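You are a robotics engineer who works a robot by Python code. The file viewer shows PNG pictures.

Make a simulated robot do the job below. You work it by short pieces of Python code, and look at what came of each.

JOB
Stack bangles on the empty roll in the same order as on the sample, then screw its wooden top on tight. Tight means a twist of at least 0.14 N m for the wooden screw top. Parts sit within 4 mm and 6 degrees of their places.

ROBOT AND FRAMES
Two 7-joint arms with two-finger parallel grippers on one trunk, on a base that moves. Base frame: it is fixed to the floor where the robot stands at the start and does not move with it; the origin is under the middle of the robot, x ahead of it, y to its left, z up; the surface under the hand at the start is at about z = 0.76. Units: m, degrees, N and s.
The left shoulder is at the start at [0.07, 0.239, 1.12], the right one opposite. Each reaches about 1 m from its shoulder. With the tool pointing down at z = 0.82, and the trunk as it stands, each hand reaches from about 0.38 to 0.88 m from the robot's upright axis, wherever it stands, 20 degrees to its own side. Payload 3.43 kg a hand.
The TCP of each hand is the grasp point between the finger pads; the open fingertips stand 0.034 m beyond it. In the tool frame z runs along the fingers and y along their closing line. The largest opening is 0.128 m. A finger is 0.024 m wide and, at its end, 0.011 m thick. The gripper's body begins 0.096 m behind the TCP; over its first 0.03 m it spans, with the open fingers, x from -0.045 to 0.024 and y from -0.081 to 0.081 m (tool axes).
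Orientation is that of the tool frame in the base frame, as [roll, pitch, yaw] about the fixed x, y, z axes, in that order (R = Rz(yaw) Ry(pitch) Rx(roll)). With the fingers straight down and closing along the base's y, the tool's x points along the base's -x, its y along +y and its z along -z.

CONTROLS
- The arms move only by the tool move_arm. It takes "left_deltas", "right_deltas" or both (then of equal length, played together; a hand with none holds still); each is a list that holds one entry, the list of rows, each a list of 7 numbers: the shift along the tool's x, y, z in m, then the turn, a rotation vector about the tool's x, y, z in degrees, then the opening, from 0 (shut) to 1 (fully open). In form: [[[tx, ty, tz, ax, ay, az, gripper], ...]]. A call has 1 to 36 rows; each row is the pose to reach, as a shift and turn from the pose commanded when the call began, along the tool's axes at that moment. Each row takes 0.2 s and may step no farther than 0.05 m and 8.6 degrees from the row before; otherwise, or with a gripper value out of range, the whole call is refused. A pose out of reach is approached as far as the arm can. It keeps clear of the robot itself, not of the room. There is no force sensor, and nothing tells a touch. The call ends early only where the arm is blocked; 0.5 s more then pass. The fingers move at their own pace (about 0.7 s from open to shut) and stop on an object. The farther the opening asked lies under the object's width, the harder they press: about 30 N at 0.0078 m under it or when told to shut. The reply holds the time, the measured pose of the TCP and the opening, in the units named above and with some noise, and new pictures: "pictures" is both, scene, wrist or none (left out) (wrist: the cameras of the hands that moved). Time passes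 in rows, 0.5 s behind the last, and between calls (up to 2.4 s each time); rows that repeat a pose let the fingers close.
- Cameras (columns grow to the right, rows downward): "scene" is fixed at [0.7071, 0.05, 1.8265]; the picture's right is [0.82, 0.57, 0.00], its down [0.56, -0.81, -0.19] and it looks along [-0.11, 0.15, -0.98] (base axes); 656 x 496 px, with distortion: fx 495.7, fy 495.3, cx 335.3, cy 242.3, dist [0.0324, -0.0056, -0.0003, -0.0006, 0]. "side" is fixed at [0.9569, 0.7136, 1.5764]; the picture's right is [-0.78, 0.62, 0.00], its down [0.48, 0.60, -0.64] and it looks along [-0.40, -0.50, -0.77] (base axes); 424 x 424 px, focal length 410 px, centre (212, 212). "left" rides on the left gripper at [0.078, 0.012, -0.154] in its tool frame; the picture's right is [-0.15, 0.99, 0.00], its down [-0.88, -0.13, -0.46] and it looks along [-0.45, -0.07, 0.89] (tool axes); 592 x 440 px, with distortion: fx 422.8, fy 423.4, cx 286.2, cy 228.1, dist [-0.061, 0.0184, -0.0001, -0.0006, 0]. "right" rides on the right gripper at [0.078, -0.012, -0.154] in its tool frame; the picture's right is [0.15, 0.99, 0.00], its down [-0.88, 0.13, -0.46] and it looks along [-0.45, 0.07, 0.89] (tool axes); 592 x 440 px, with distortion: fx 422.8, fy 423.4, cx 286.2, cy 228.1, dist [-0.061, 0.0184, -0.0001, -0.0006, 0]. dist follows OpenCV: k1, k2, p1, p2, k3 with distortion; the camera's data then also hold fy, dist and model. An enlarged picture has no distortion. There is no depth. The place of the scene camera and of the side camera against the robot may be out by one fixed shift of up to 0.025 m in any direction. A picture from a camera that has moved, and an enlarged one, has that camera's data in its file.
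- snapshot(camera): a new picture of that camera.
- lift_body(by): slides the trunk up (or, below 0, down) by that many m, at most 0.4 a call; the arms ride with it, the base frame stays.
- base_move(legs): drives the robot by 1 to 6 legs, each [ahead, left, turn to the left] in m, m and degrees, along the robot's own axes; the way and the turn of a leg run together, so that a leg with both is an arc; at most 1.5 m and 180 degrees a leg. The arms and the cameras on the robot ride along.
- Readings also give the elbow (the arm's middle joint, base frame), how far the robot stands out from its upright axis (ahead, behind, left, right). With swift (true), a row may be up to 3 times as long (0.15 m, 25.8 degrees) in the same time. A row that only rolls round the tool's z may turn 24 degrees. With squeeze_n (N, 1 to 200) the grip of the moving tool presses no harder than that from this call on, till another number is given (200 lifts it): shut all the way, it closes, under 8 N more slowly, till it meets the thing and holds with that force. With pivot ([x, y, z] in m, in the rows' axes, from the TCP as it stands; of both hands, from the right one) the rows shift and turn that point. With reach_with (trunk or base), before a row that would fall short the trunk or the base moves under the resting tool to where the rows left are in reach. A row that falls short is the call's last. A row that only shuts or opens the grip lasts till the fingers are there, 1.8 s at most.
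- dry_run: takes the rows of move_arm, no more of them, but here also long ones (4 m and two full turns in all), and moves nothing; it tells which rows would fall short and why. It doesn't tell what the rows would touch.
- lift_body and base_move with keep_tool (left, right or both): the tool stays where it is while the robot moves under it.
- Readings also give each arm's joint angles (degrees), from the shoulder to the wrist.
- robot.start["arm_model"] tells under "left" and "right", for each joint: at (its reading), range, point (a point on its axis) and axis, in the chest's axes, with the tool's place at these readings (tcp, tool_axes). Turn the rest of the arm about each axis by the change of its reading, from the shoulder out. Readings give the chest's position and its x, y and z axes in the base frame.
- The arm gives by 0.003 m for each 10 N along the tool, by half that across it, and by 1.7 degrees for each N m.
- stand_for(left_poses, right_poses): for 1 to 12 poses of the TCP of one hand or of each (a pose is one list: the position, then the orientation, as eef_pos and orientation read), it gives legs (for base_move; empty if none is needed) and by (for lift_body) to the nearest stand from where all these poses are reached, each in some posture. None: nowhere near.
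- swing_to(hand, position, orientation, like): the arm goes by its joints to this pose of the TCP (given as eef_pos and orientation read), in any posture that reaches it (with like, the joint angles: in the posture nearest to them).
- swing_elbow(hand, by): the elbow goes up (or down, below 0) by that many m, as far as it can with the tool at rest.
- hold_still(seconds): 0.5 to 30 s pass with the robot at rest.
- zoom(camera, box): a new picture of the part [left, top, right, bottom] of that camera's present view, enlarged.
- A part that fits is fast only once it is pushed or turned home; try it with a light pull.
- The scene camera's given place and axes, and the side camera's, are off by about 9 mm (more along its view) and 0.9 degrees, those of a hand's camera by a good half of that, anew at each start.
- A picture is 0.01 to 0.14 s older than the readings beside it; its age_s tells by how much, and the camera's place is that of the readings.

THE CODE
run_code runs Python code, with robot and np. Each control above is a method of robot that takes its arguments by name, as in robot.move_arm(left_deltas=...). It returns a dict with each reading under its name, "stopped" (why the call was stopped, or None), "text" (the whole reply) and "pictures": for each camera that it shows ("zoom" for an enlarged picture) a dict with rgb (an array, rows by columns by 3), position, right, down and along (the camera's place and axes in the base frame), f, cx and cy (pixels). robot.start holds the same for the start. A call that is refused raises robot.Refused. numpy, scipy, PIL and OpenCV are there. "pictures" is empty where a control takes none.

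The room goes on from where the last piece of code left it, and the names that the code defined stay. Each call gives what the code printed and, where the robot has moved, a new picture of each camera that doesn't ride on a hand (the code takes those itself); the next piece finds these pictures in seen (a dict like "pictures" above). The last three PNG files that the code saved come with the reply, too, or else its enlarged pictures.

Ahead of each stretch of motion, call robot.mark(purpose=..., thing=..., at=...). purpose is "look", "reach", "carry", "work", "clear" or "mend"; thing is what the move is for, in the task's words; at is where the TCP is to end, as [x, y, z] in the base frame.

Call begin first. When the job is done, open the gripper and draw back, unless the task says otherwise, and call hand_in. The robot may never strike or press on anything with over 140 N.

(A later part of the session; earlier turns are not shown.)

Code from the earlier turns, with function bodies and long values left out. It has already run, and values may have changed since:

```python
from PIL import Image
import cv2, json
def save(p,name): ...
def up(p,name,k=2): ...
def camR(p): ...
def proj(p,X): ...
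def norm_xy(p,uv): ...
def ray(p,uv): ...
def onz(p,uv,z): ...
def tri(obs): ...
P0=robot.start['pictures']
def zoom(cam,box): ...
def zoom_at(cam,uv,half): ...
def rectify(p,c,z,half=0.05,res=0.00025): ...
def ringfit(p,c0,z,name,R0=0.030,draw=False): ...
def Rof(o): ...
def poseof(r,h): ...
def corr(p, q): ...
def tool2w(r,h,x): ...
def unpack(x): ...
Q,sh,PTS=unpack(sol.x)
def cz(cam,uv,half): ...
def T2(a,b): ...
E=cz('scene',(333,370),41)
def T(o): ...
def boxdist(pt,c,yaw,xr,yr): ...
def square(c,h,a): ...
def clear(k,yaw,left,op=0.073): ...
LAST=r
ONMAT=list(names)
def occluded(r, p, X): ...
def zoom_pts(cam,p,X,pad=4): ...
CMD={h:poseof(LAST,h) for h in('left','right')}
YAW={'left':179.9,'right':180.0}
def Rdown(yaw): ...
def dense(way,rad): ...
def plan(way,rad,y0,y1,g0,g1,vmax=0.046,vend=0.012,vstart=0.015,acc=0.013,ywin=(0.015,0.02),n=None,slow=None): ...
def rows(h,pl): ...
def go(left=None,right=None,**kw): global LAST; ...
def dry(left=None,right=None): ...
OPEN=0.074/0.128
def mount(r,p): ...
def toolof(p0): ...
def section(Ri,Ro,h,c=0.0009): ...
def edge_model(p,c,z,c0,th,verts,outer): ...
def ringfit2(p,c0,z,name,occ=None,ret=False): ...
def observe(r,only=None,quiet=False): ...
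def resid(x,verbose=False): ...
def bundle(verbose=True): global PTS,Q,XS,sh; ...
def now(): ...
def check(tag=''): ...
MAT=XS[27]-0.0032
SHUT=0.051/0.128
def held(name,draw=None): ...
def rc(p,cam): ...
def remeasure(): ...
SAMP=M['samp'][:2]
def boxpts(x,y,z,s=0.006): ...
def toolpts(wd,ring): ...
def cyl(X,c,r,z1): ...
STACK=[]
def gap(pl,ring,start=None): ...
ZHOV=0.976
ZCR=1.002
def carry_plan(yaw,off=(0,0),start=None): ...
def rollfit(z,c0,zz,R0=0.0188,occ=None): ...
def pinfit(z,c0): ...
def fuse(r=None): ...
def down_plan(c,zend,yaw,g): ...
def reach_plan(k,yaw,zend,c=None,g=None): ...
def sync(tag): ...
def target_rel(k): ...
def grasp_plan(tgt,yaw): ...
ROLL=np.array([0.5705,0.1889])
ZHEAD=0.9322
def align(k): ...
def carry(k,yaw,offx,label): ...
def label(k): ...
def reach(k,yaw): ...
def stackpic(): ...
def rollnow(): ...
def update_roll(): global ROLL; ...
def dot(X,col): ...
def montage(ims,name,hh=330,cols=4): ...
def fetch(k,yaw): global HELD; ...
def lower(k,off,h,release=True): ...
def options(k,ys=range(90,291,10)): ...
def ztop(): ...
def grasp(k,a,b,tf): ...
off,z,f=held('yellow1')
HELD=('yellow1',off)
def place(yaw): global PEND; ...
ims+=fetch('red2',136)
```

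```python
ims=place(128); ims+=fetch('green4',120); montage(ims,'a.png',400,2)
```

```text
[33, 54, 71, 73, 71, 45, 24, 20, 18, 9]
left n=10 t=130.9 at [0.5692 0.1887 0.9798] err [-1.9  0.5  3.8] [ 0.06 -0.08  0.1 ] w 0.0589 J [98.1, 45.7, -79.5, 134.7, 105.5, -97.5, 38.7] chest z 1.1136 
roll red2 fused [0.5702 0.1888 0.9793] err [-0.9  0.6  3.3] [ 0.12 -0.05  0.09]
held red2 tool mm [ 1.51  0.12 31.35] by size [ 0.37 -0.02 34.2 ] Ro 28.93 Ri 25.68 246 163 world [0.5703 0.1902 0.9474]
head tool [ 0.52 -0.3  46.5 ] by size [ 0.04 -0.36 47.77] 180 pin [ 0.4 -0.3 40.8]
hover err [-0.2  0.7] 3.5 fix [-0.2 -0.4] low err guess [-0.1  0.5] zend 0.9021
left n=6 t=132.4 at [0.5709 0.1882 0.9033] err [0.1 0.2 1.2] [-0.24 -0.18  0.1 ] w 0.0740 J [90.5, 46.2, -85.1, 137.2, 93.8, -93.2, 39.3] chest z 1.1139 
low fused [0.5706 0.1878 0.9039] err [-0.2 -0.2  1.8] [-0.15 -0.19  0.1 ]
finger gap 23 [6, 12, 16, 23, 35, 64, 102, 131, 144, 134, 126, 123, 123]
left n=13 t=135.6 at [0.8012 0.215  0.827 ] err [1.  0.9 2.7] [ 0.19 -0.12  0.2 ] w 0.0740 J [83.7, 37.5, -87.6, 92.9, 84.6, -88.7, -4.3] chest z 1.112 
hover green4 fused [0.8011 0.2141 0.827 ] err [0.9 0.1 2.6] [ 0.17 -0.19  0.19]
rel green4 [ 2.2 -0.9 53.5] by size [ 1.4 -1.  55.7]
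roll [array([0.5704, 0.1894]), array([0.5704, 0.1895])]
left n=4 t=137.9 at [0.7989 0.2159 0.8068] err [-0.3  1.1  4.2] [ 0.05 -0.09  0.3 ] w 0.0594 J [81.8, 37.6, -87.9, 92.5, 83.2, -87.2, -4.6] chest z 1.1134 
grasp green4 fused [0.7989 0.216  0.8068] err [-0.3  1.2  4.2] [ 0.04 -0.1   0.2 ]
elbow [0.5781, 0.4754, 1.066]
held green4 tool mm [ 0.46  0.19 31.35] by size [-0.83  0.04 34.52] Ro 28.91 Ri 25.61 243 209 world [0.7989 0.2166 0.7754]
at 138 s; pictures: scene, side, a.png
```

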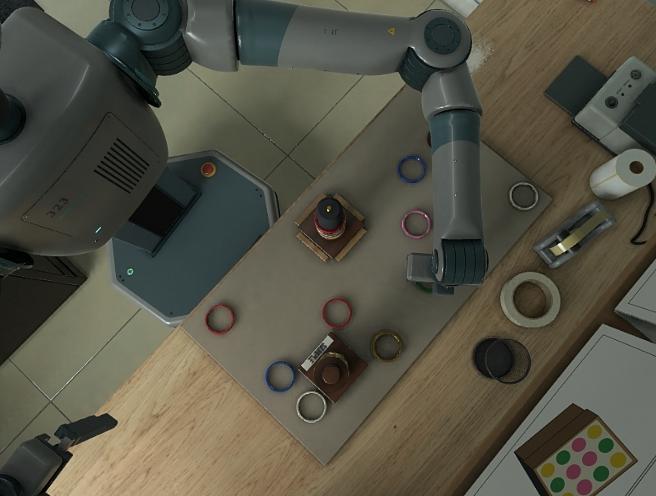

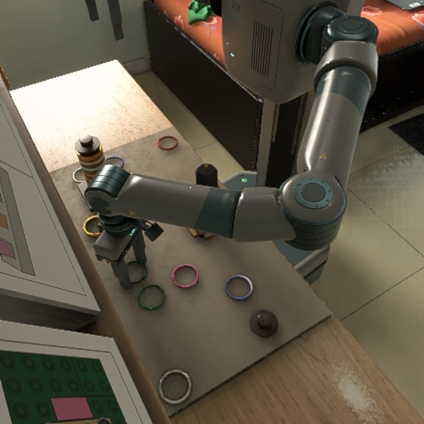

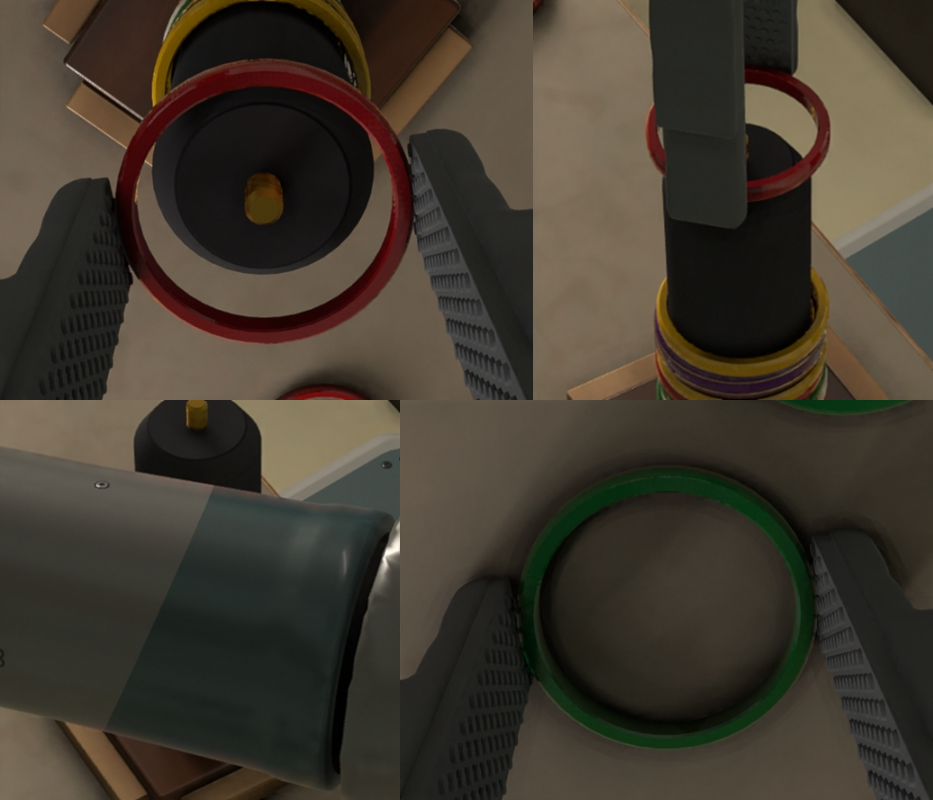

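```python
ims=place(128); ims+=fetch('white4',135); montage(ims,'a.png',400,2); options('green3')
```

```text
[120, 123, 132, 148, 136, 105, 66, 39, 23, 20, 18, 10]
left n=12 t=140.9 at [0.5657 0.1904 0.9792] err [-4.4  0.6  3.2] [ 0.17 -0.38  0.1 ] w 0.0593 J [97.7, 45.9, -79.1, 135.7, 105.1, -97.5, 39.5] chest z 1.1145 
roll green4 fused [0.5661 0.1905 0.9792] err [-4.   0.7  3.2] [ 0.17 -0.36  0.09]
held green4 tool mm [ 0.41  0.11 31.35] by size [-0.2   0.03 32.86] Ro 29.01 Ri 26.00 246 200 world [0.5666 0.1911 0.9478]
head tool [-2.95  2.04 46.94] by size [-3.02  2.03 47.12] 180 pin [-3.2  2.1 41.2]
hover err [-3.2  0.8] 3.3 fix [ 3.  -0.6] low err guess [-1.3  0.5] zend 0.9085
left n=6 t=142.4 at [0.5717 0.1907 0.9098] err [0.5 1.3 1.3] [ 0.28 -0.03 -0.  ] w 0.0741 J [91.1, 46.5, -84.5, 137.0, 94.9, -93.9, 38.9] chest z 1.1129 
low fused [0.5719 0.1907 0.9104] err [0.7 1.2 1.9] [ 0.22 -0.08  0.01]
finger gap 115 [6, 12, 17, 23, 33, 62, 101, 142, 184, 226, 264, 297, 315, 311, 308, 305, 303]
left n=17 t=146.6 at [0.8708 0.4741 0.826 ] err [0.7 1.2 1.7] [-0.   0.   0.2] w 0.0741 J [83.2, 47.3, -84.8, 62.7, 85.8, -87.8, -29.4] chest z 1.112 
hover white4 fused [0.8713 0.4738 0.8264] err [1.1 0.9 2.1] [ 0.03 -0.06  0.19]
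rel white4 [ 2.  -0.9 53.4] by size [ 2.3 -0.9 52.7]
roll [array([0.5704, 0.1895]), array([0.5705, 0.1895])]
left n=4 t=149.0 at [0.8683 0.4758 0.8059] err [-0.5  2.   2.2] [-0.   0.   0.2] w 0.0585 J [81.3, 47.4, -84.6, 62.6, 85.2, -86.2, -29.6] chest z 1.112 
grasp white4 fused [0.8687 0.4754 0.8062] err [-0.1  1.7  2.5] [ 0.02 -0.08  0.17]
elbow [0.5319, 0.5342, 1.0655]
held white4 tool mm [-0.08  0.12 31.35] by size [-0.65  0.05 32.74] Ro 29.51 Ri 25.53 245 239 world [0.8694 0.4751 0.7751]
green3  90:8/141 100:6/140 110:8/143 120:12/142 130:19/140 140:27/142 150:35/147 160:41/155 170:48/151 180:52/140 190:45/133 200:38/131 210:31/130 220:23/126 230:15/128 240:10/135 250:6/147 260:7/145 270:8/141 280:6/140 290:8/143
at 149 s; pictures: scene, side, a.png
```

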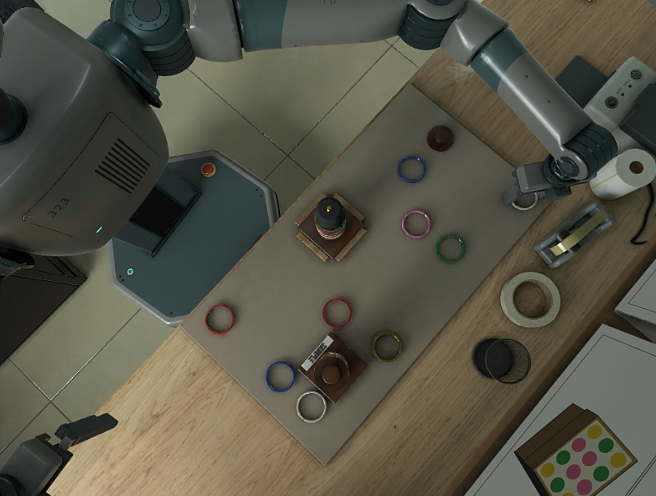

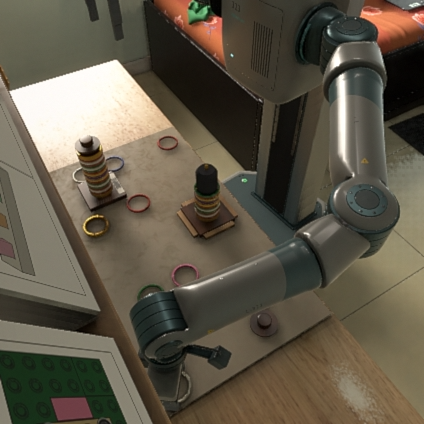

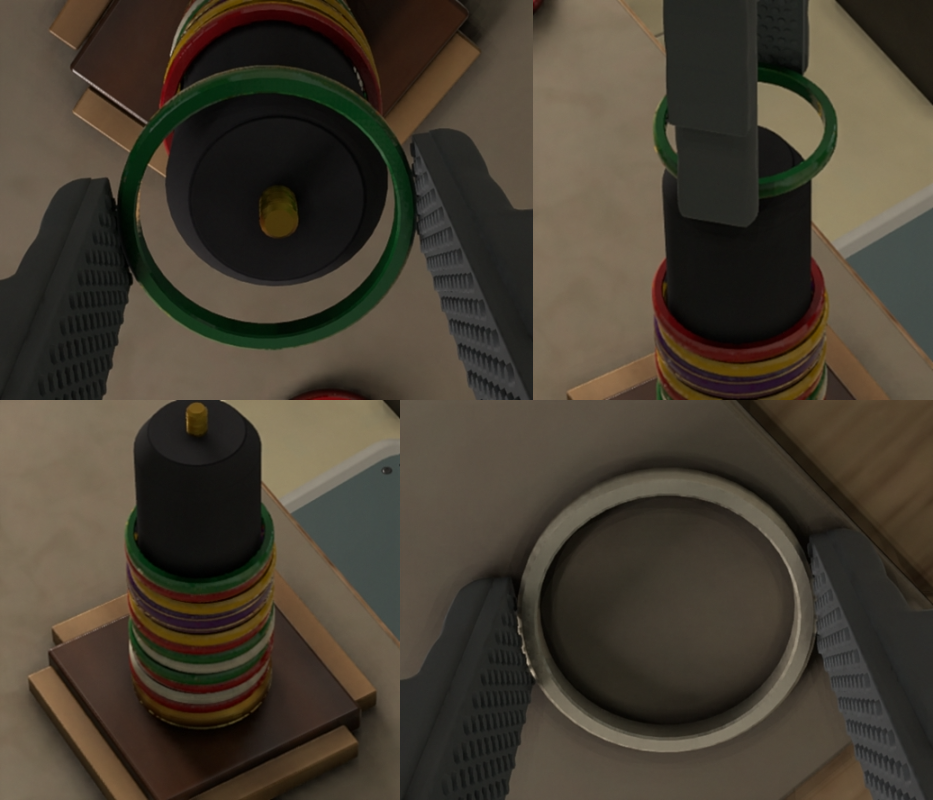

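```python
def lower(k,off,h,release=True):
    y=YAW['left']; R=Rdown(y); ring=np.array([off[0]-0.0011,0.00005,0])
    true=ROLL-(R@np.r_[h[:2],0])[:2]; eh=true-CMD['left'][0][:2]; want=ROLL-(R@ring)[:2]
    assert np.linalg.norm(want-true)<0.006 and abs(ring[0])<0.003,(want-true,ring)
    ez=(ZHEAD+h[2])-CMD['left'][0][2]
    el=0.25*eh+np.array([.0002,.0003])
    zend=max(0.8555,ztop()+0.0365+0.002)-np.clip(0.3*ez+0.0005,-0.003,0.0015)
    print('hover err',(eh*1e3).round(1),'%.1f'%(ez*1e3),'fix',((want-true)*1e3).round(1),'low err guess',(el*1e3).round(1),'zend %.4f'%zend)
    pl=down_plan(want,zend,y,SHUT); z0=CMD['left'][0][2]
    pl=[(np.r_[want-(eh+(el-eh)*min(1,0.35+(z0-p[2])/0.06)),p[2]],y,g) for p,y,g in pl]
    if release: pl+=[(pl[-1][0],y,OPEN)]
    r=go(pl); assert not r['stopped']; sync('low')
    if release: STACK.append(k)
    return r
ims=place(132); ims+=fetch('green3',135); montage(ims,'a.png',400,2); options('red3')
```

```text
[301, 305, 310, 309, 284, 247, 204, 160, 117, 76, 43, 23, 20, 18, 9]
left n=15 t=152.8 at [0.5703 0.1905 0.9785] err [0.5 0.3 2.5] [ 0.28 -0.16  0.3 ] w 0.0584 J [97.4, 45.9, -79.3, 135.0, 104.9, -97.7, 43.0] chest z 1.1149 
roll white4 fused [0.5712 0.1907 0.9791] err [1.4 0.5 3.1] [ 0.22 -0.16  0.32]
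held white4 tool mm [-0.08  0.04 31.35] by size [-0.8  -0.05 33.09] Ro 29.57 Ri 25.37 173 157 world [0.5722 0.191  0.9483]
head tool [-1.2  -1.17 47.44] by size [-0.93 -1.14 46.74] 174 pin [-1.3 -1.1 41.7]
hover err [0.8 0.8] 3.2 fix [-1.  -0.7] low err guess [0.4 0.5] zend 0.9149
left n=6 t=154.2 at [0.5689 0.1916 0.9177] err [-0.3  1.8  2.8] [0.29 0.13 0.3 ] w 0.0744 J [92.5, 46.4, -84.2, 137.0, 96.7, -94.2, 43.3] chest z 1.1098 
low fused [0.5695 0.1913 0.918 ] err [0.3 1.5 3. ] [0.3  0.07 0.3 ]
finger gap 23 [6, 12, 20, 23, 41, 75, 115, 148, 164, 156, 149, 146, 144]
left n=13 t=157.3 at [0.8042 0.294  0.8248] err [0.5 3.1 0.5] [ 0.    0.14 -0.1 ] w 0.0744 J [82.2, 44.6, -86.0, 91.2, 84.3, -88.6, 1.5] chest z 1.1179 
hover green3 fused [0.8051 0.294  0.8254] err [1.4 3.2 1.1] [ 0.02  0.07 -0.06]
rel green3 [ 0.6 -2.4 52.6] by size [ 0.1 -2.5 54.1]
roll [array([0.5704, 0.1895]), array([0.5705, 0.1895])]
left n=4 t=159.8 at [0.8038 0.2932 0.806 ] err [1.1 2.6 2.1] [ 0.07  0.07 -0.1 ] w 0.0585 J [80.4, 44.4, -86.3, 90.9, 83.0, -87.0, 1.4] chest z 1.118 
grasp green3 fused [0.804  0.2936 0.8062] err [1.3 3.1 2.2] [ 0.07 -0.01 -0.09]
elbow [0.5481, 0.5145, 1.0652]
held green3 tool mm [ 0.59  0.21 31.35] by size [-0.71  0.06 34.55] Ro 28.90 Ri 25.61 239 223 world [0.804  0.2947 0.775 ]
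red3    90:24/27 100:31/26 110:38/28 120:35/29 130:29/28 140:22/26 150:16/27 160:9/26 170:2/13 180:0/0 190:0/-9 200:0/-7 210:0/-5 220:0/-7 230:0/-9 240:1/-1 250:9/12 260:17/26 270:24/19 280:31/12 290:38/-3
at 160 s; pictures: scene, side, a.png
```

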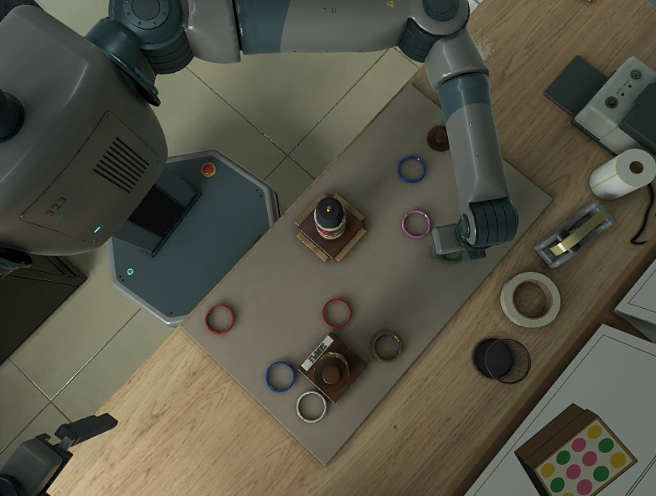

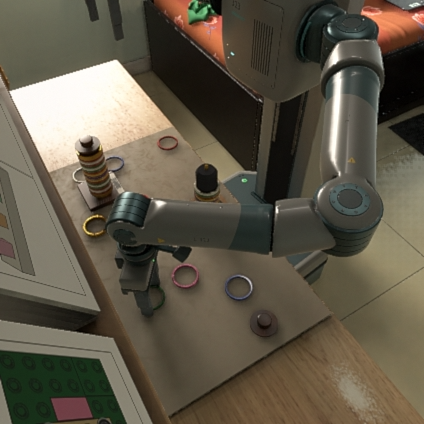

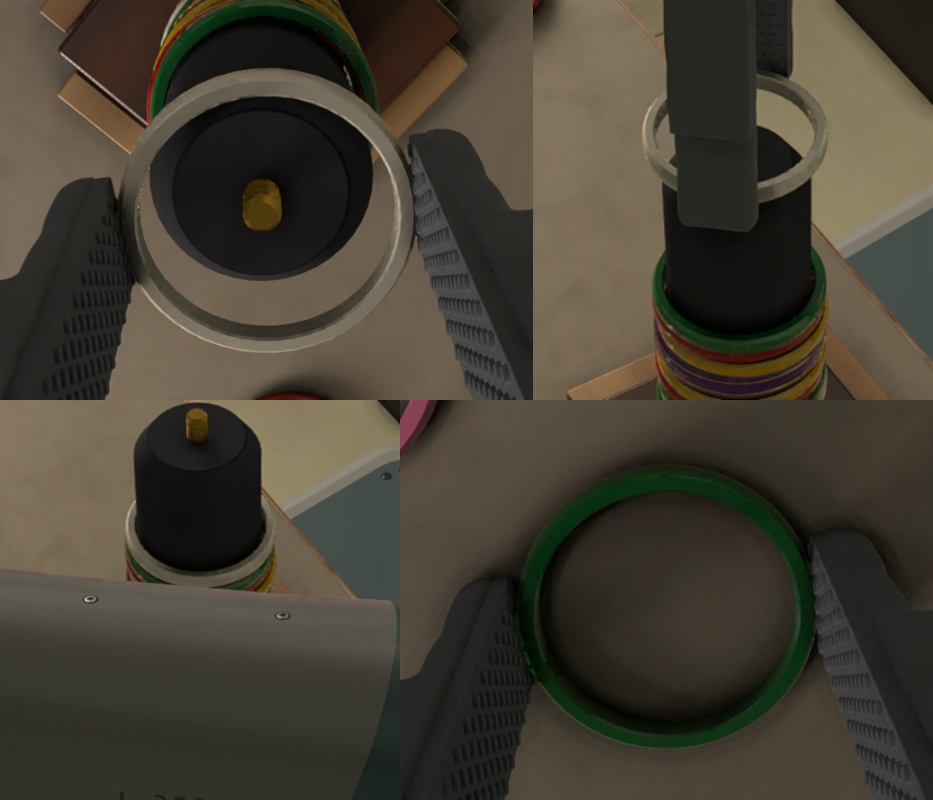

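```python
ims=place(132); ims+=fetch('red3',132); montage(ims,'a.png',400,2); options('white1',range(230,301,5)); options('gold1')
```

```text
[140, 145, 154, 168, 149, 113, 72, 41, 23, 20, 18, 10]
left n=12 t=162.7 at [0.5659 0.1898 0.976 ] err [-4.3  0.1  0. ] [-0.07  0.07  0.2 ] w 0.0585 J [97.8, 46.0, -79.6, 135.6, 105.1, -97.1, 43.3] chest z 1.1134 
roll green3 fused [0.5668 0.1898 0.9763] err [-3.5  0.1  0.3] [-0.03 -0.05  0.19]
held green3 tool mm [ 0.53  0.07 31.35] by size [-0.09 -0.   32.89] Ro 29.01 Ri 25.99 244 183 world [0.5674 0.1903 0.9453]
head tool [-2.47  2.05 44.44] by size [-2.65  2.03 44.9 ] 180 pin [-2.7  2.  38.7]
hover err [-3.   0.3] 0.9 fix [ 2.8 -0.2] low err guess [-0.6  0.4] zend 0.9220
left n=6 t=164.4 at [0.5687 0.1902 0.9217] err [-1.9  0.7 -0.3] [0.01 0.14 0.3 ] w 0.0744 J [91.8, 46.5, -82.8, 136.9, 97.0, -94.8, 43.0] chest z 1.1133 
low fused [0.5696 0.1899 0.9227] err [-1.   0.5  0.7] [0.05 0.1  0.25]
finger gap 28 [7, 13, 28, 46, 73, 84, 66, 61, 45, 29, 26, 26]
left n=12 t=167.3 at [0.6833 0.0477 0.8251] err [-0.9  1.   0.8] [0.08 0.21 0.3 ] w 0.0744 J [84.5, 23.9, -91.1, 109.5, 84.1, -88.6, 37.9] chest z 1.1147 
hover red3 fused [0.6837 0.0475 0.8251] err [-0.5  0.8  0.8] [0.06 0.13 0.19]
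rel red3 [ 0.6 -0.5 51.7] by size [ 0.1 -0.6 53.1]
roll [array([0.5705, 0.1894])]
left n=4 t=170.2 at [0.6845 0.0479 0.807 ] err [0.9 1.3 2.3] [0.09 0.35 0.1 ] w 0.0582 J [82.9, 23.7, -91.9, 108.9, 82.3, -87.7, 37.6] chest z 1.1147 
grasp red3 fused [0.6845 0.0477 0.807 ] err [0.9 1.1 2.3] [0.17 0.27 0.13]
elbow [0.6233, 0.3799, 1.0632]
held red3 tool mm [ 1.46  0.2  31.36] by size [ 0.16  0.04 34.61] Ro 28.95 Ri 25.55 245 215 world [0.6836 0.0489 0.7756]
white1  230:2/6 235:5/11 240:6/11 245:5/10 250:4/8 255:5/8 260:6/9 265:6/10 270:5/11 275:4/11 280:5/11 285:6/11 290:8/9 295:5/8 300:1/8
gold1   90:30/37 100:22/24 110:15/11 120:9/2 130:4/0 140:1/3 150:0/3 160:0/0 170:0/3 180:1/13 190:9/27 200:16/28 210:23/15 220:29/7 230:36/-2 240:43/-2 250:44/-3 260:38/3 270:30/13 280:22/23 290:15/11
at 170 s; pictures: scene, side, a.png
```

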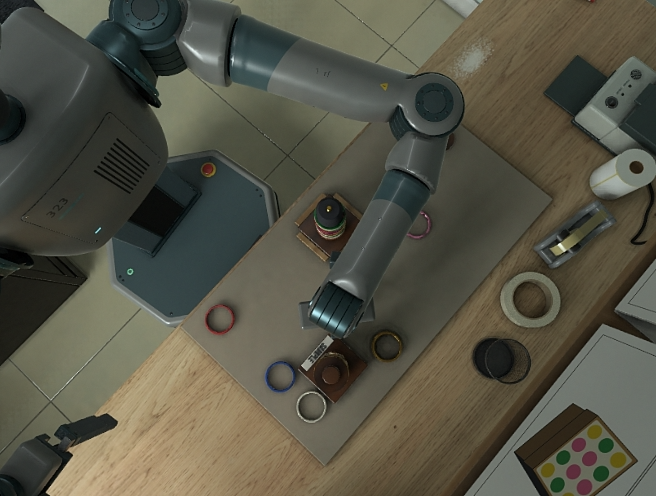

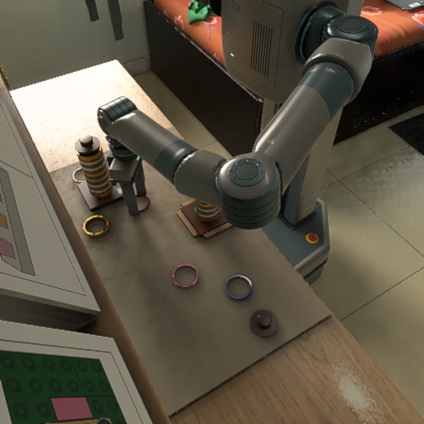

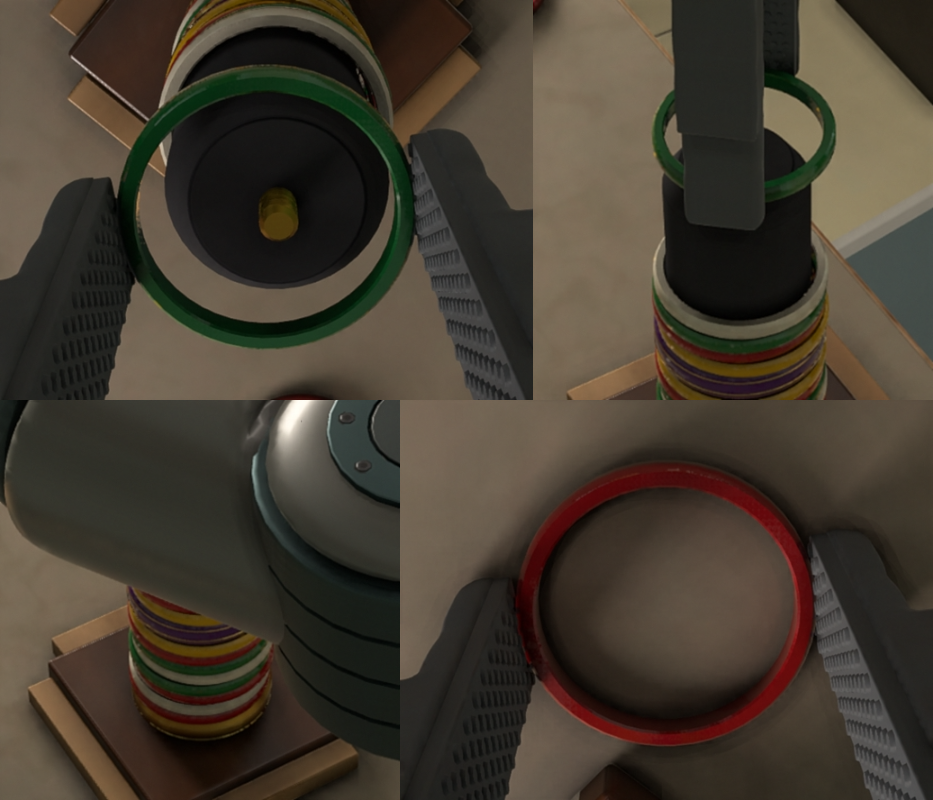

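```python
options('white1',range(20,121,5)); options('gold1',range(60,111,5))
tf,Rf=fuse()
ims=[]
for cam,half in(('scene',60),('side',45)):
    z=cz(cam,proj(corr(P0[cam],Q[cam]),tf+[0,0,.13]),half); im=cv2.resize(z['rgb'],None,fx=1.5,fy=1.5); im=np.clip(im*1.6,0,255).astype(np.uint8)
    for (x,y,zz) in [((-.025,.025),(-.081,.081),(-.14,-.096)),((-.046,-.02),(-.018,.018),(-.14,-.098)),((.03,.102),(-.008,.032),(-.17,-.145))]:
        V=np.array([[a,b,c] for a in x for b in y for c in zz]); uv=(proj(z,tf+V@Rf.T)*1.5).astype(int)
        for i in range(8):
            for j in(1,2,4):
                if not i&j: cv2.line(im,tuple(map(int,uv[i])),tuple(map(int,uv[i|j])),(0,255,0),1)
    ims.append(im)
Image.fromarray(ims[0]).save('a.png'); Image.fromarray(ims[1]).save('b.png')
print(PTS['white1'],PTS['blue1'],SAMP,[onz(rc(E,'scene'),uv,0.7835) for uv in [(115,246),(316,17),(538,221)]])
```

```text
white1  20:0/-25 25:0/-26 30:0/-20 35:0/-12 40:0/-6 45:0/0 50:2/6 55:5/11 60:6/12 65:5/12 70:4/12 75:5/9 80:6/1 85:6/-3 90:5/-3 95:4/-3 100:5/-3 105:6/-3 110:8/-3 115:5/-3 120:1/-3
gold1   60:43/38 65:46/36 70:44/35 75:41/35 80:38/35 85:34/36 90:30/37 95:26/31 100:22/24 105:18/17 110:15/11
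[ 0.7456 -0.1325  0.7734] [ 0.6611 -0.1212  0.7734] [ 0.7367 -0.0445] [array([ 0.6823, -0.0875,  0.7835]), array([0.6946, 0.0108, 0.7835]), array([ 0.792 , -0.002 ,  0.7835])]
at 170 s; pictures: a.png, b.png
```

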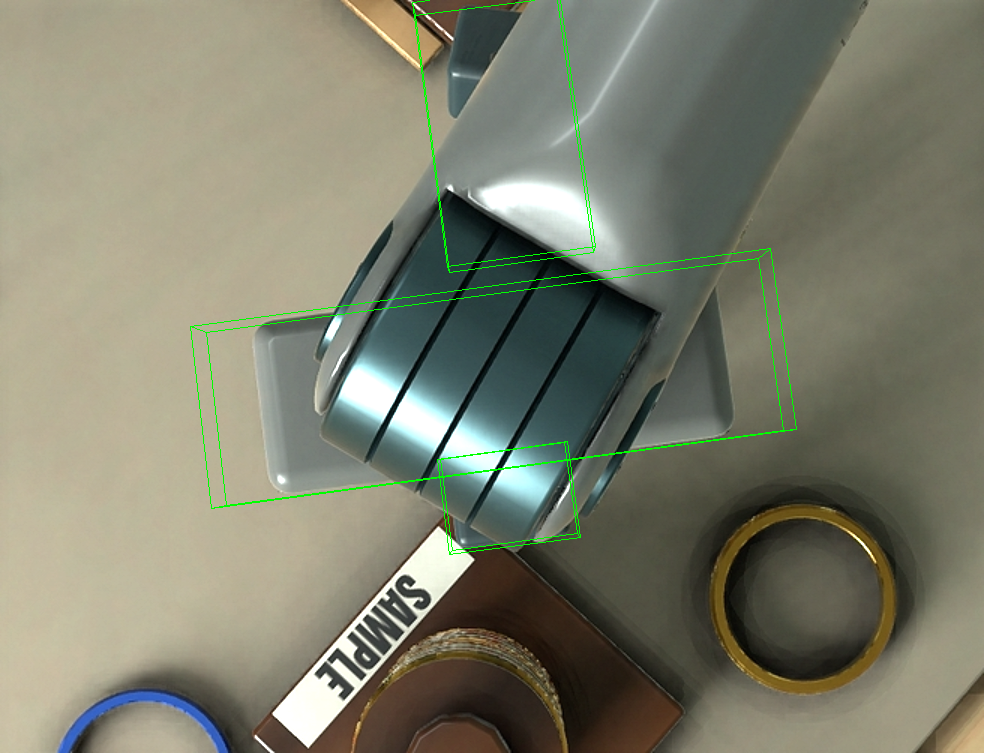

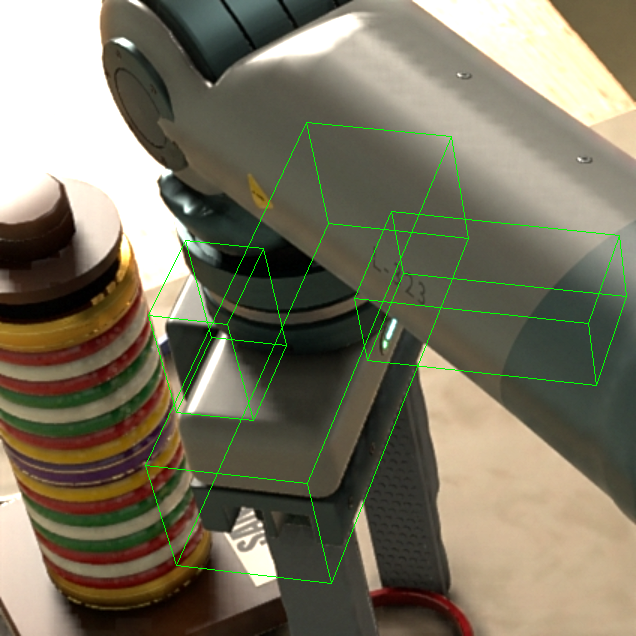

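```python
EDGE=np.r_[square(ROLL,0.062,-7.4),square(np.array([0.7372,-0.0448]),0.05,-7.3)]
ims=place(105); montage(ims,'a.png',400,2)
k='white1'; OP2=0.070/0.128; c=PTS[k][:2]; p0=CMD['left'][0]
print([ (y,round(clear(k,y,ONMAT,.070)[0]*1e3,1)) for y in range(54,72,2)])
via=np.array([0.665,-0.085,1.006])
pl=plan([p0,np.r_[p0[:2],1.006],via,np.r_[c+[0,-.001],1.004],np.r_[c+[0,-.001],MAT+.034+.022]],[(0.02,0.03),(0.09,0.045),(0.035,0.06)],YAW['left'],60,OPEN,OP2,vstart=0.02,vend=0.010,ywin=(0.03,0.2))
print(gap(pl,False)); print(np.array([np.r_[p,y] for p,y,g in pl])); print(dry(pl))
```

```text
[26, 27, 45, 47, 56, 76, 44, 23, 20, 18, 10]
left n=11 t=172.8 at [0.5702 0.1884 0.9792] err [-0.4 -0.5  3.2] [ 0.32 -0.02  0.3 ] w 0.0582 J [96.6, 45.2, -77.5, 134.9, 105.3, -99.0, 16.7] chest z 1.1134 
roll red3 fused [0.5703 0.1879 0.9795] err [-0.3 -1.   3.5] [ 0.24 -0.14  0.22]
held red3 tool mm [ 1.11  0.12 31.35] by size [-0.46 -0.07 35.23] Ro 28.72 Ri 25.59 245 175 world [0.5703 0.1886 0.9485]
head tool [ 1.08  0.52 47.61] by size [ 1.12  0.52 47.51] 180 pin [ 1.   0.5 41.9]
hover err [-0.4 -0.7] 3.7 fix [0.2 1.2] low err guess [0.1 0.1] zend 0.9277
left n=6 t=174.3 at [0.568  0.1899 0.9294] err [-2.3  0.6  1.7] [0.39 0.1  0.3 ] w 0.0742 J [91.9, 46.1, -81.4, 137.0, 98.1, -96.1, 16.7] chest z 1.1135 
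low fused [0.5686 0.1899 0.9303] err [-1.7  0.6  2.6] [ 0.3  -0.02  0.24]
[(54, np.float64(2.9)), (56, np.float64(4.2)), (58, np.float64(5.4)), (60, np.float64(6.7)), (62, np.float64(7.3)), (64, np.float64(7.0)), (66, np.float64(6.8)), (68, np.float64(6.7)), (70, np.float64(6.8))]
[6, 15, 34, 49, 76, 58, 37, 24, 28, 42, 30, 29, 29, 22, 17, 17]
[[  0.5703   0.1893   0.9541 105.    ]
 [  0.5707   0.1881   0.9932 102.5895]
 [  0.5841   0.1494   1.006   98.6925]
 [  0.599    0.1061   1.006   94.0987]
 [  0.614    0.0628   1.006   89.0247]
 [  0.6289   0.0195   1.006   83.6869]
 [  0.6445  -0.0236   1.006   78.3014]
 [  0.6644  -0.0648   1.0058  73.0848]
 [  0.6929  -0.1005   1.0053  68.2534]
 [  0.7305  -0.1244   0.9993  64.0235]
 [  0.7451  -0.1332   0.9582  60.6116]
 [  0.7456  -0.1335   0.9164  60.    ]
 [  0.7456  -0.1335   0.8823  60.    ]
 [  0.7456  -0.1335   0.8559  60.    ]
 [  0.7456  -0.1335   0.8372  60.    ]
 [  0.7456  -0.1335   0.8263  60.    ]]
every row is in reach
at 174 s; pictures: scene, side, a.png
```

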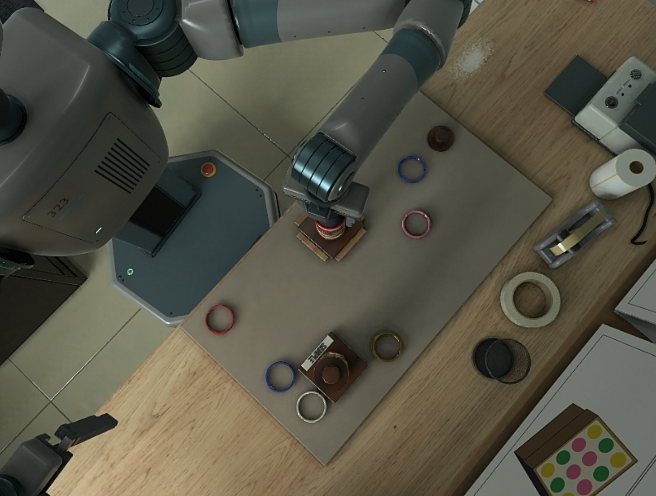

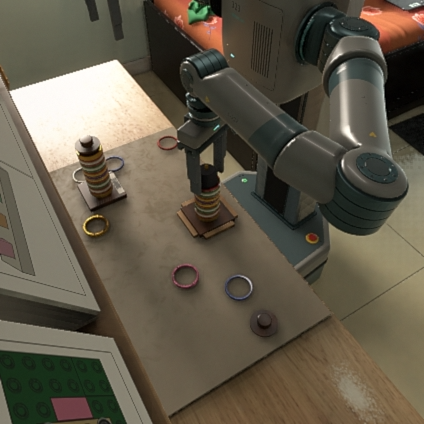

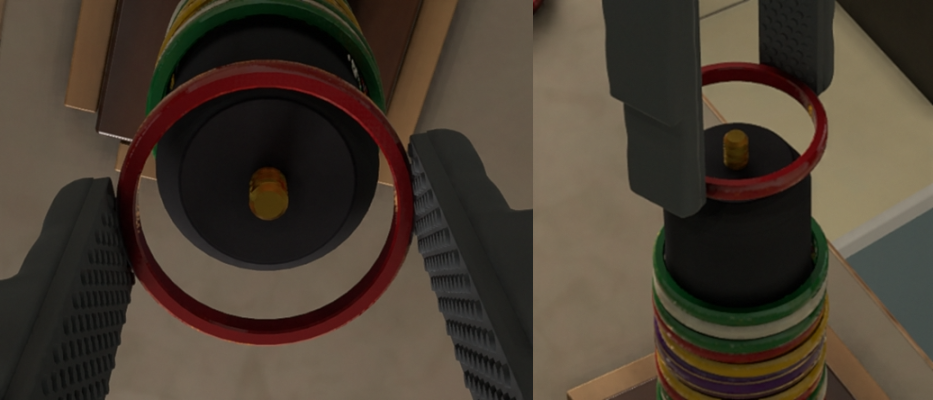

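```python
pl=plan([p0,np.r_[p0[:2],1.006],via,np.r_[c+[0,-.001],1.004],np.r_[c+[0,-.001],MAT+.034+.022]],[(0.02,0.03),(0.09,0.045),(0.035,0.06)],YAW['left'],63,OPEN,OP2,vstart=0.02,vend=0.010,ywin=(0.03,0.2))
print(gap(pl,False))
robot.mark(purpose='reach',thing=label(k),at=[float(c[0]),float(c[1]),0.805])
r=go(pl); tf,Rf=sync('hover '+k); p=observe(r); save(p,'a.png'); print(r['left_elbow'])
a,b=target_rel(k); update_roll()
up(cz('scene',(320,390),45),'b.png',1.2)
```

```text
[6, 15, 34, 49, 76, 58, 37, 24, 27, 43, 33, 31, 31, 24, 19, 19]
left n=16 t=178.0 at [ 0.7448 -0.1325  0.8275] err [-0.8  1.   1.2] [0.05 0.09 0.3 ] w 0.0698 J [84.6, -1.6, -89.6, 77.2, 84.4, -89.2, -37.7] chest z 1.1124 
hover white1 fused [ 0.7455 -0.1324  0.8271] err [-0.1  1.2  0.8] [0.06 0.02 0.21]
  white1 [-0.1  1.8] Ro 29.76 Ri 25.70 350 318 0.05
[0.6478, 0.1967, 1.0697]
rel white1 [ 1.  -1.3 53.4] by size [ 1.  -1.3 53.3]
roll [array([0.5705, 0.1895])]
at 178 s; pictures: scene, side, a.png, b.png
```

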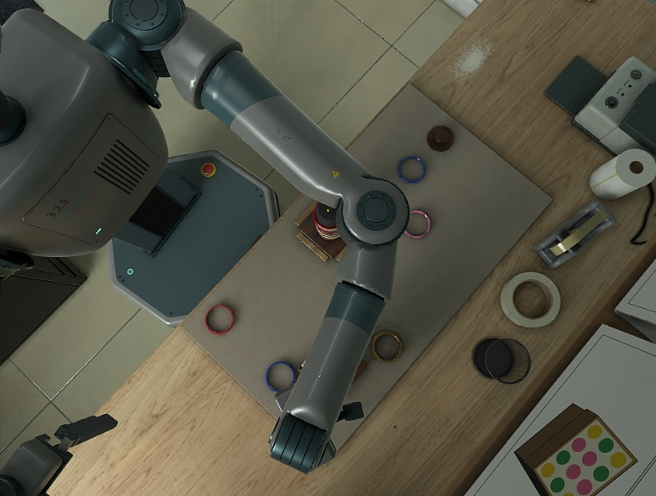

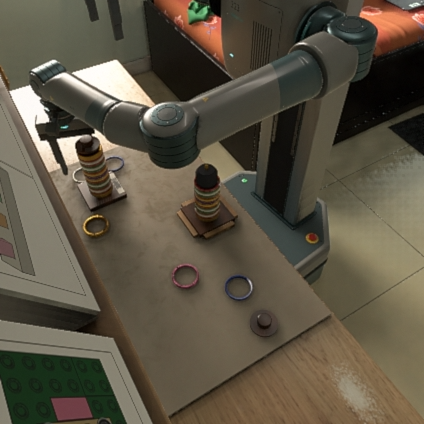

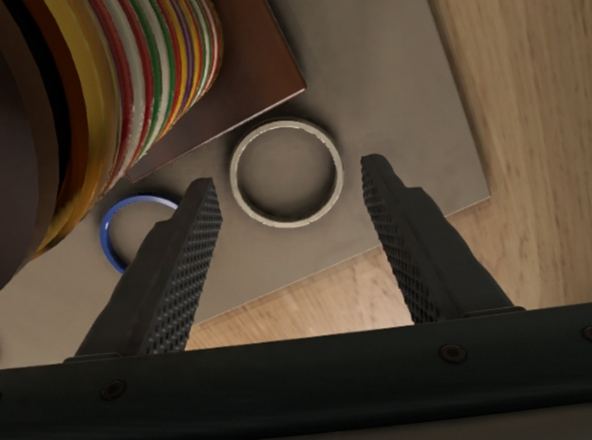

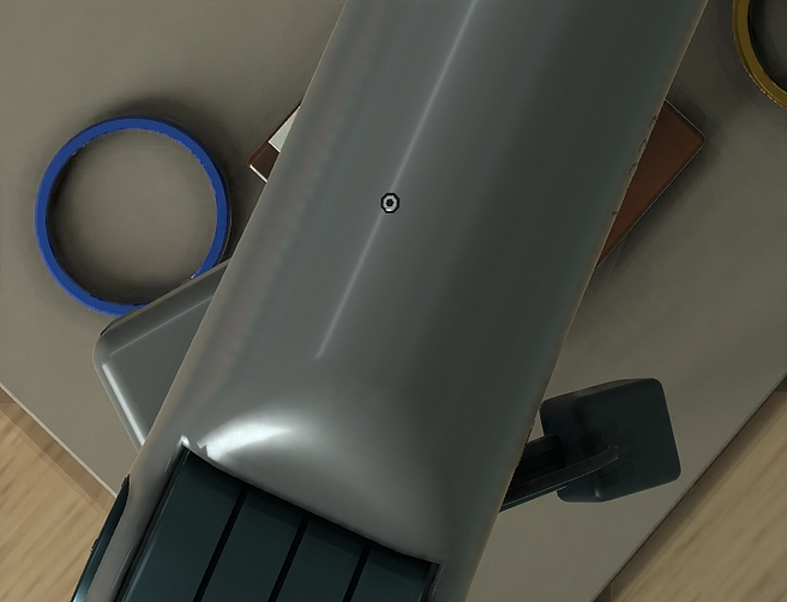

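```python
OPEN0=OPEN; OPEN=OP2
a2=a-[.001,0,0]; b2=b-[.001,0,0]
off,z,f=grasp(k,a2,b2,tf); OPEN=OPEN0; HELD=(k,off); up(z,'a.png',1.2)
def carry_via(yaw,offx,via):
    p0=CMD['left'][0]; c=ROLL-(Rdown(yaw)@np.r_[offx,0,0])[:2]
    return plan([p0,np.r_[p0[:2],1.004],via,np.r_[c,ZCR],np.r_[c,ZHOV]],[(0.06,0.035),(0.045,0.09),(0.035,0.022)],YAW['left'],yaw,SHUT,SHUT,vstart=0.02,vend=0.014,ywin=(0.19,0.02))
pl=carry_via(95,off[0]-.0009,via); print(gap(pl,True)); print(np.array([np.r_[p,y] for p,y,g in pl]))
```

```text
left n=4 t=180.1 at [ 0.7454 -0.1327  0.8054] err [0.7 0.1 0.1] [0.18 0.13 0.3 ] w 0.0584 J [82.9, -1.9, -90.5, 76.5, 83.1, -88.2, -38.1] chest z 1.1124 
grasp white1 fused [ 0.7452 -0.1329  0.8057] err [ 0.5 -0.1  0.4] [0.15 0.05 0.27]
elbow [0.6422, 0.1916, 1.0624]
held white1 tool mm [ 1.31  0.12 31.35] by size [ 0.77  0.06 32.71] Ro 29.54 Ri 25.51 237 232 world [ 0.7457 -0.1319  0.7746]
[16, 19, 28, 27, 23, 30, 27, 28, 45, 73, 50, 27, 20, 18, 10]
[[ 0.7447 -0.1328  0.8316 63.    ]
 [ 0.7447 -0.1328  0.8707 63.    ]
 [ 0.7447 -0.1328  0.9164 63.    ]
 [ 0.7439 -0.1323  0.9621 65.1331]
 [ 0.7268 -0.1221  1.0013 68.1106]
 [ 0.6893 -0.0972  1.0053 71.5865]
 [ 0.6621 -0.0607  1.0054 75.3899]
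 [ 0.6428 -0.0193  1.005  79.3493]
 [ 0.6275  0.0238  1.0044 83.2938]
 [ 0.6126  0.067   1.0038 87.052 ]
 [ 0.5983  0.1087  1.0032 90.3373]
 [ 0.5863  0.1434  1.0027 92.7164]
 [ 0.5768  0.1708  1.0008 94.2991]
 [ 0.5712  0.1871  0.9894 95.    ]
 [ 0.5705  0.1891  0.976  95.    ]]
at 180 s; pictures: scene, side, a.png
```

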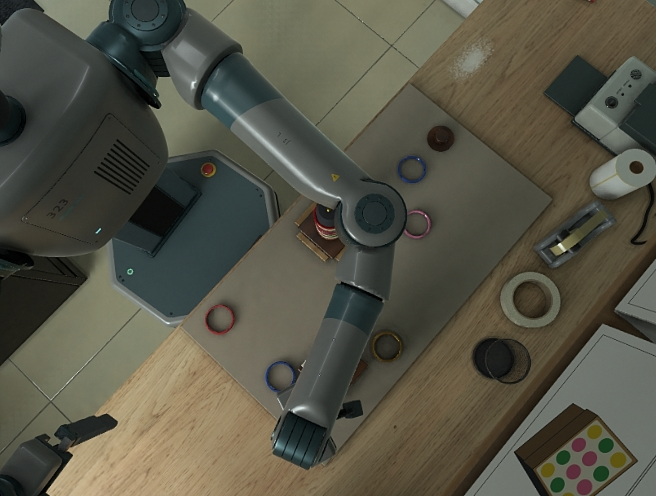

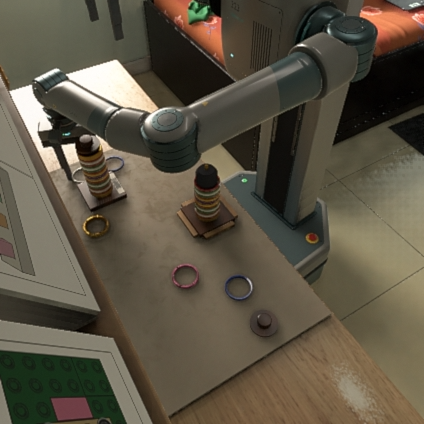

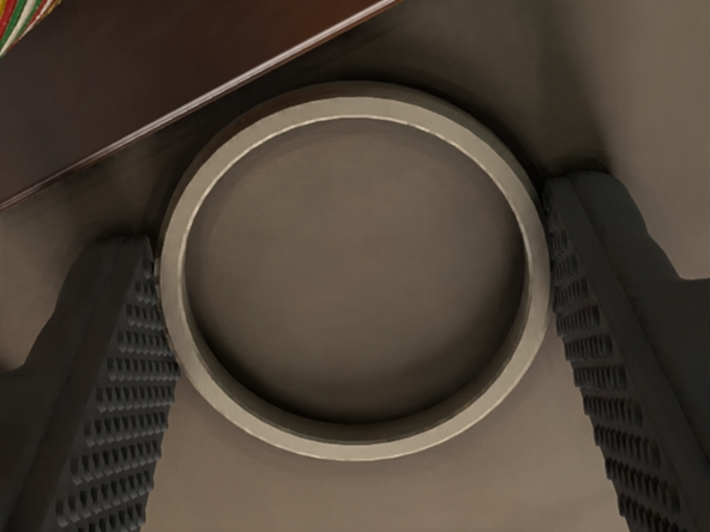

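```python
robot.mark(purpose='carry',thing=label(k),at=[float(ROLL[0]),float(ROLL[1]),float(ztop()+0.037)])
r=go(pl); sync('roll '+k); off,h,z=align(k); s=cz('side',(206,175),30)
assert abs(off[0]-HELD[1][0])<0.0015 and r['left_grip_width']>0.0565
lower(k,off,h); ims=[z,s]
print(dry(reach_plan('red1',92,0.805)))
ims+=fetch('red1',92); montage(ims,'a.png',400,2)
```

```text
left n=15 t=183.7 at [0.5712 0.1902 0.9761] err [0.7 1.1 0.1] [ 0.32 -0.17 -0.  ] w 0.0584 J [94.9, 45.3, -76.3, 134.8, 104.3, -99.8, 6.1] chest z 1.113 
roll white1 fused [0.572  0.1895 0.9762] err [1.5 0.4 0.2] [ 0.25 -0.23 -0.05]
held white1 tool mm [ 1.33  0.07 31.35] by size [ 0.53 -0.03 33.33] Ro 29.58 Ri 25.29 184 184 world [0.5729 0.1902 0.9449]
head tool [-0.09 -2.07 44.02] by size [-0.22 -2.09 44.36] 180 pin [-0.2 -2.  38.3]
hover err [2.  0.8] 0.4 fix [-2.1 -0.6] low err guess [0.7 0.5] zend 0.9350
left n=5 t=185.1 at [0.5692 0.1901 0.9358] err [-0.6  1.3  0.8] [ 0.32 -0.17  0.3 ] w 0.0741 J [90.6, 45.6, -78.7, 136.7, 98.6, -98.0, 7.2] chest z 1.113 
low fused [0.5693 0.1895 0.9366] err [-0.4  0.7  1.7] [ 0.31 -0.2   0.31]
every row is in reach
finger gap 90 [6, 17, 33, 45, 75, 113, 143, 147, 152, 149, 139, 135, 135, 135]
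left n=14 t=188.4 at [ 0.4962 -0.0988  0.826 ] err [2.8 1.  1.7] [-0.   0.1  0.3] w 0.0741 J [87.7, -0.6, -97.1, 121.8, 84.1, -85.1, 35.3] chest z 1.1165 
hover red1 fused [ 0.4961 -0.0995  0.8256] err [2.7 0.3 1.3] [-0.04  0.05  0.3 ]
rel red1 [ 2.3 -3.5 51.9] by size [ 1.4 -3.6 54.2]
roll [array([0.5705, 0.1895])]
left n=4 t=190.9 at [ 0.4925 -0.0987  0.807 ] err [ 1.1 -0.3  2.9] [-0.   0.   0.3] w 0.0584 J [86.0, -0.8, -99.2, 121.8, 81.6, -84.4, 35.7] chest z 1.1165 
grasp red1 fused [ 0.493  -0.099   0.8069] err [ 1.5 -0.6  2.8] [ 0.02 -0.1   0.28]
elbow [0.6448, 0.2033, 1.0796]
held red1 tool mm [ 0.89  0.11 31.35] by size [-0.24 -0.03 34.15] Ro 28.99 Ri 25.64 245 236 world [ 0.4936 -0.0983  0.7755]
at 191 s; pictures: scene, side, a.png
```

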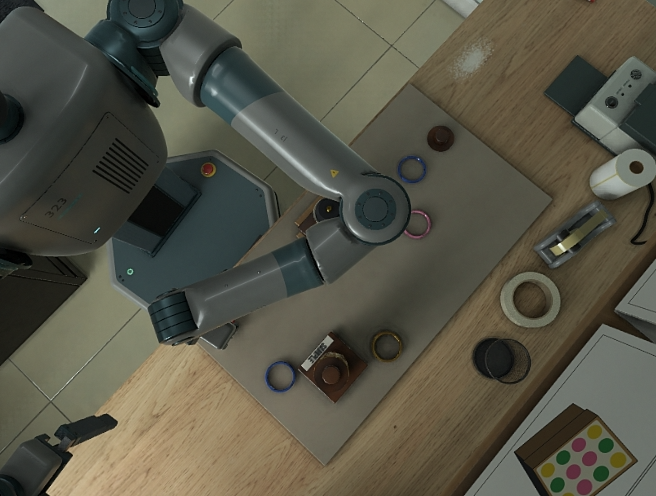

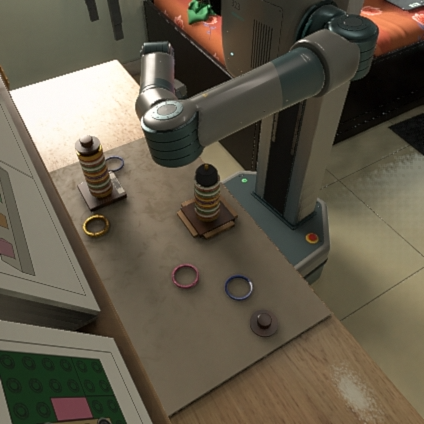

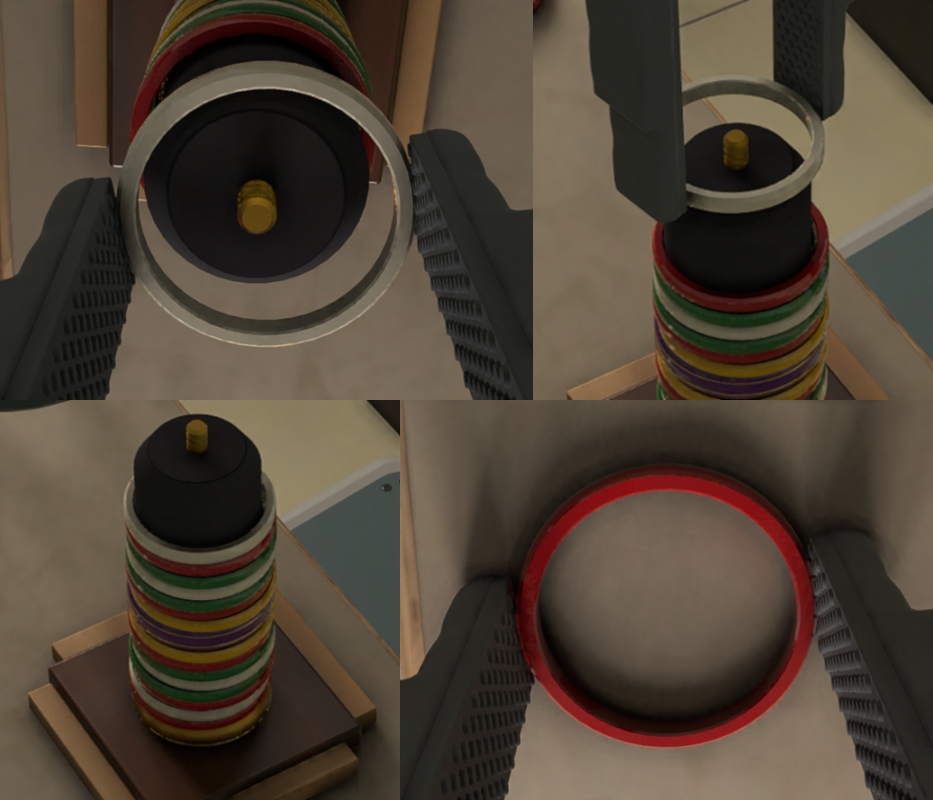

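```python
ims=place(92); ims+=fetch('gold1',88); montage(ims,'a.png',400,2)
```

```text
[136, 136, 141, 156, 160, 153, 122, 81, 46, 24, 20, 18, 10]
left n=13 t=194.1 at [0.5686 0.1918 0.9771] err [-1.9  2.3  1.1] [-0.   0.1  0.3] w 0.0585 J [94.0, 45.6, -75.6, 135.4, 104.3, -100.0, 3.8] chest z 1.1145 
roll red1 fused [0.569  0.1908 0.9768] err [-1.5  1.3  0.8] [-0.    0.03  0.24]
held red1 tool mm [ 0.44  0.02 31.35] by size [-1.26 -0.18 35.52] Ro 28.66 Ri 25.57 244 176 world [0.5694 0.1902 0.9451]
head tool [-1.48  1.31 44.29] by size [-1.39  1.32 44.06] 180 pin [-1.6  1.3 38.6]
hover err [-1.4  1.4] 0.3 fix [ 1.3 -0.7] low err guess [-0.1  0.6] zend 0.9414
left n=5 t=195.4 at [0.5714 0.1904 0.9419] err [0.8 1.  0.5] [0.09 0.3  0.3 ] w 0.0738 J [91.9, 45.8, -78.7, 136.0, 100.2, -97.9, 3.3] chest z 1.1102 
low fused [0.5716 0.19   0.9421] err [1.  0.6 0.7] [0.06 0.27 0.26]
finger gap 35 [7, 17, 23, 32, 60, 99, 72, 57, 52, 51, 39, 37, 37]
left n=13 t=198.5 at [0.8058 0.047  0.8248] err [ 0.4 -0.9  0.5] [0.21 0.19 0.3 ] w 0.0738 J [83.9, 18.3, -88.2, 84.3, 84.1, -89.4, -25.6] chest z 1.1129 
hover gold1 fused [0.8056 0.0469 0.8245] err [ 0.3 -1.   0.2] [0.18 0.13 0.28]
rel gold1 [ 3. -1. 48.] by size [ 2.8 -1.1 48.7]
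roll [array([0.5704, 0.1895])]
left n=4 t=200.7 at [0.8048 0.0496 0.8071] err [-0.1 -0.3  0.5] [0.  0.1 0.3] w 0.0584 J [82.4, 18.7, -88.6, 84.4, 82.8, -88.2, -25.9] chest z 1.1129 
grasp gold1 fused [0.8051 0.0499 0.8071] err [0.2 0.  0.5] [0.02 0.02 0.3 ]
elbow [0.6328, 0.345, 1.0599]
held gold1 tool mm [ 0.25  0.35 28.5 ] by size [-0.92  0.21 31.3 ] Ro 29.28 Ri 25.33 245 206 world [0.8058 0.0505 0.7785]
at 201 s; pictures: scene, side, a.png
```

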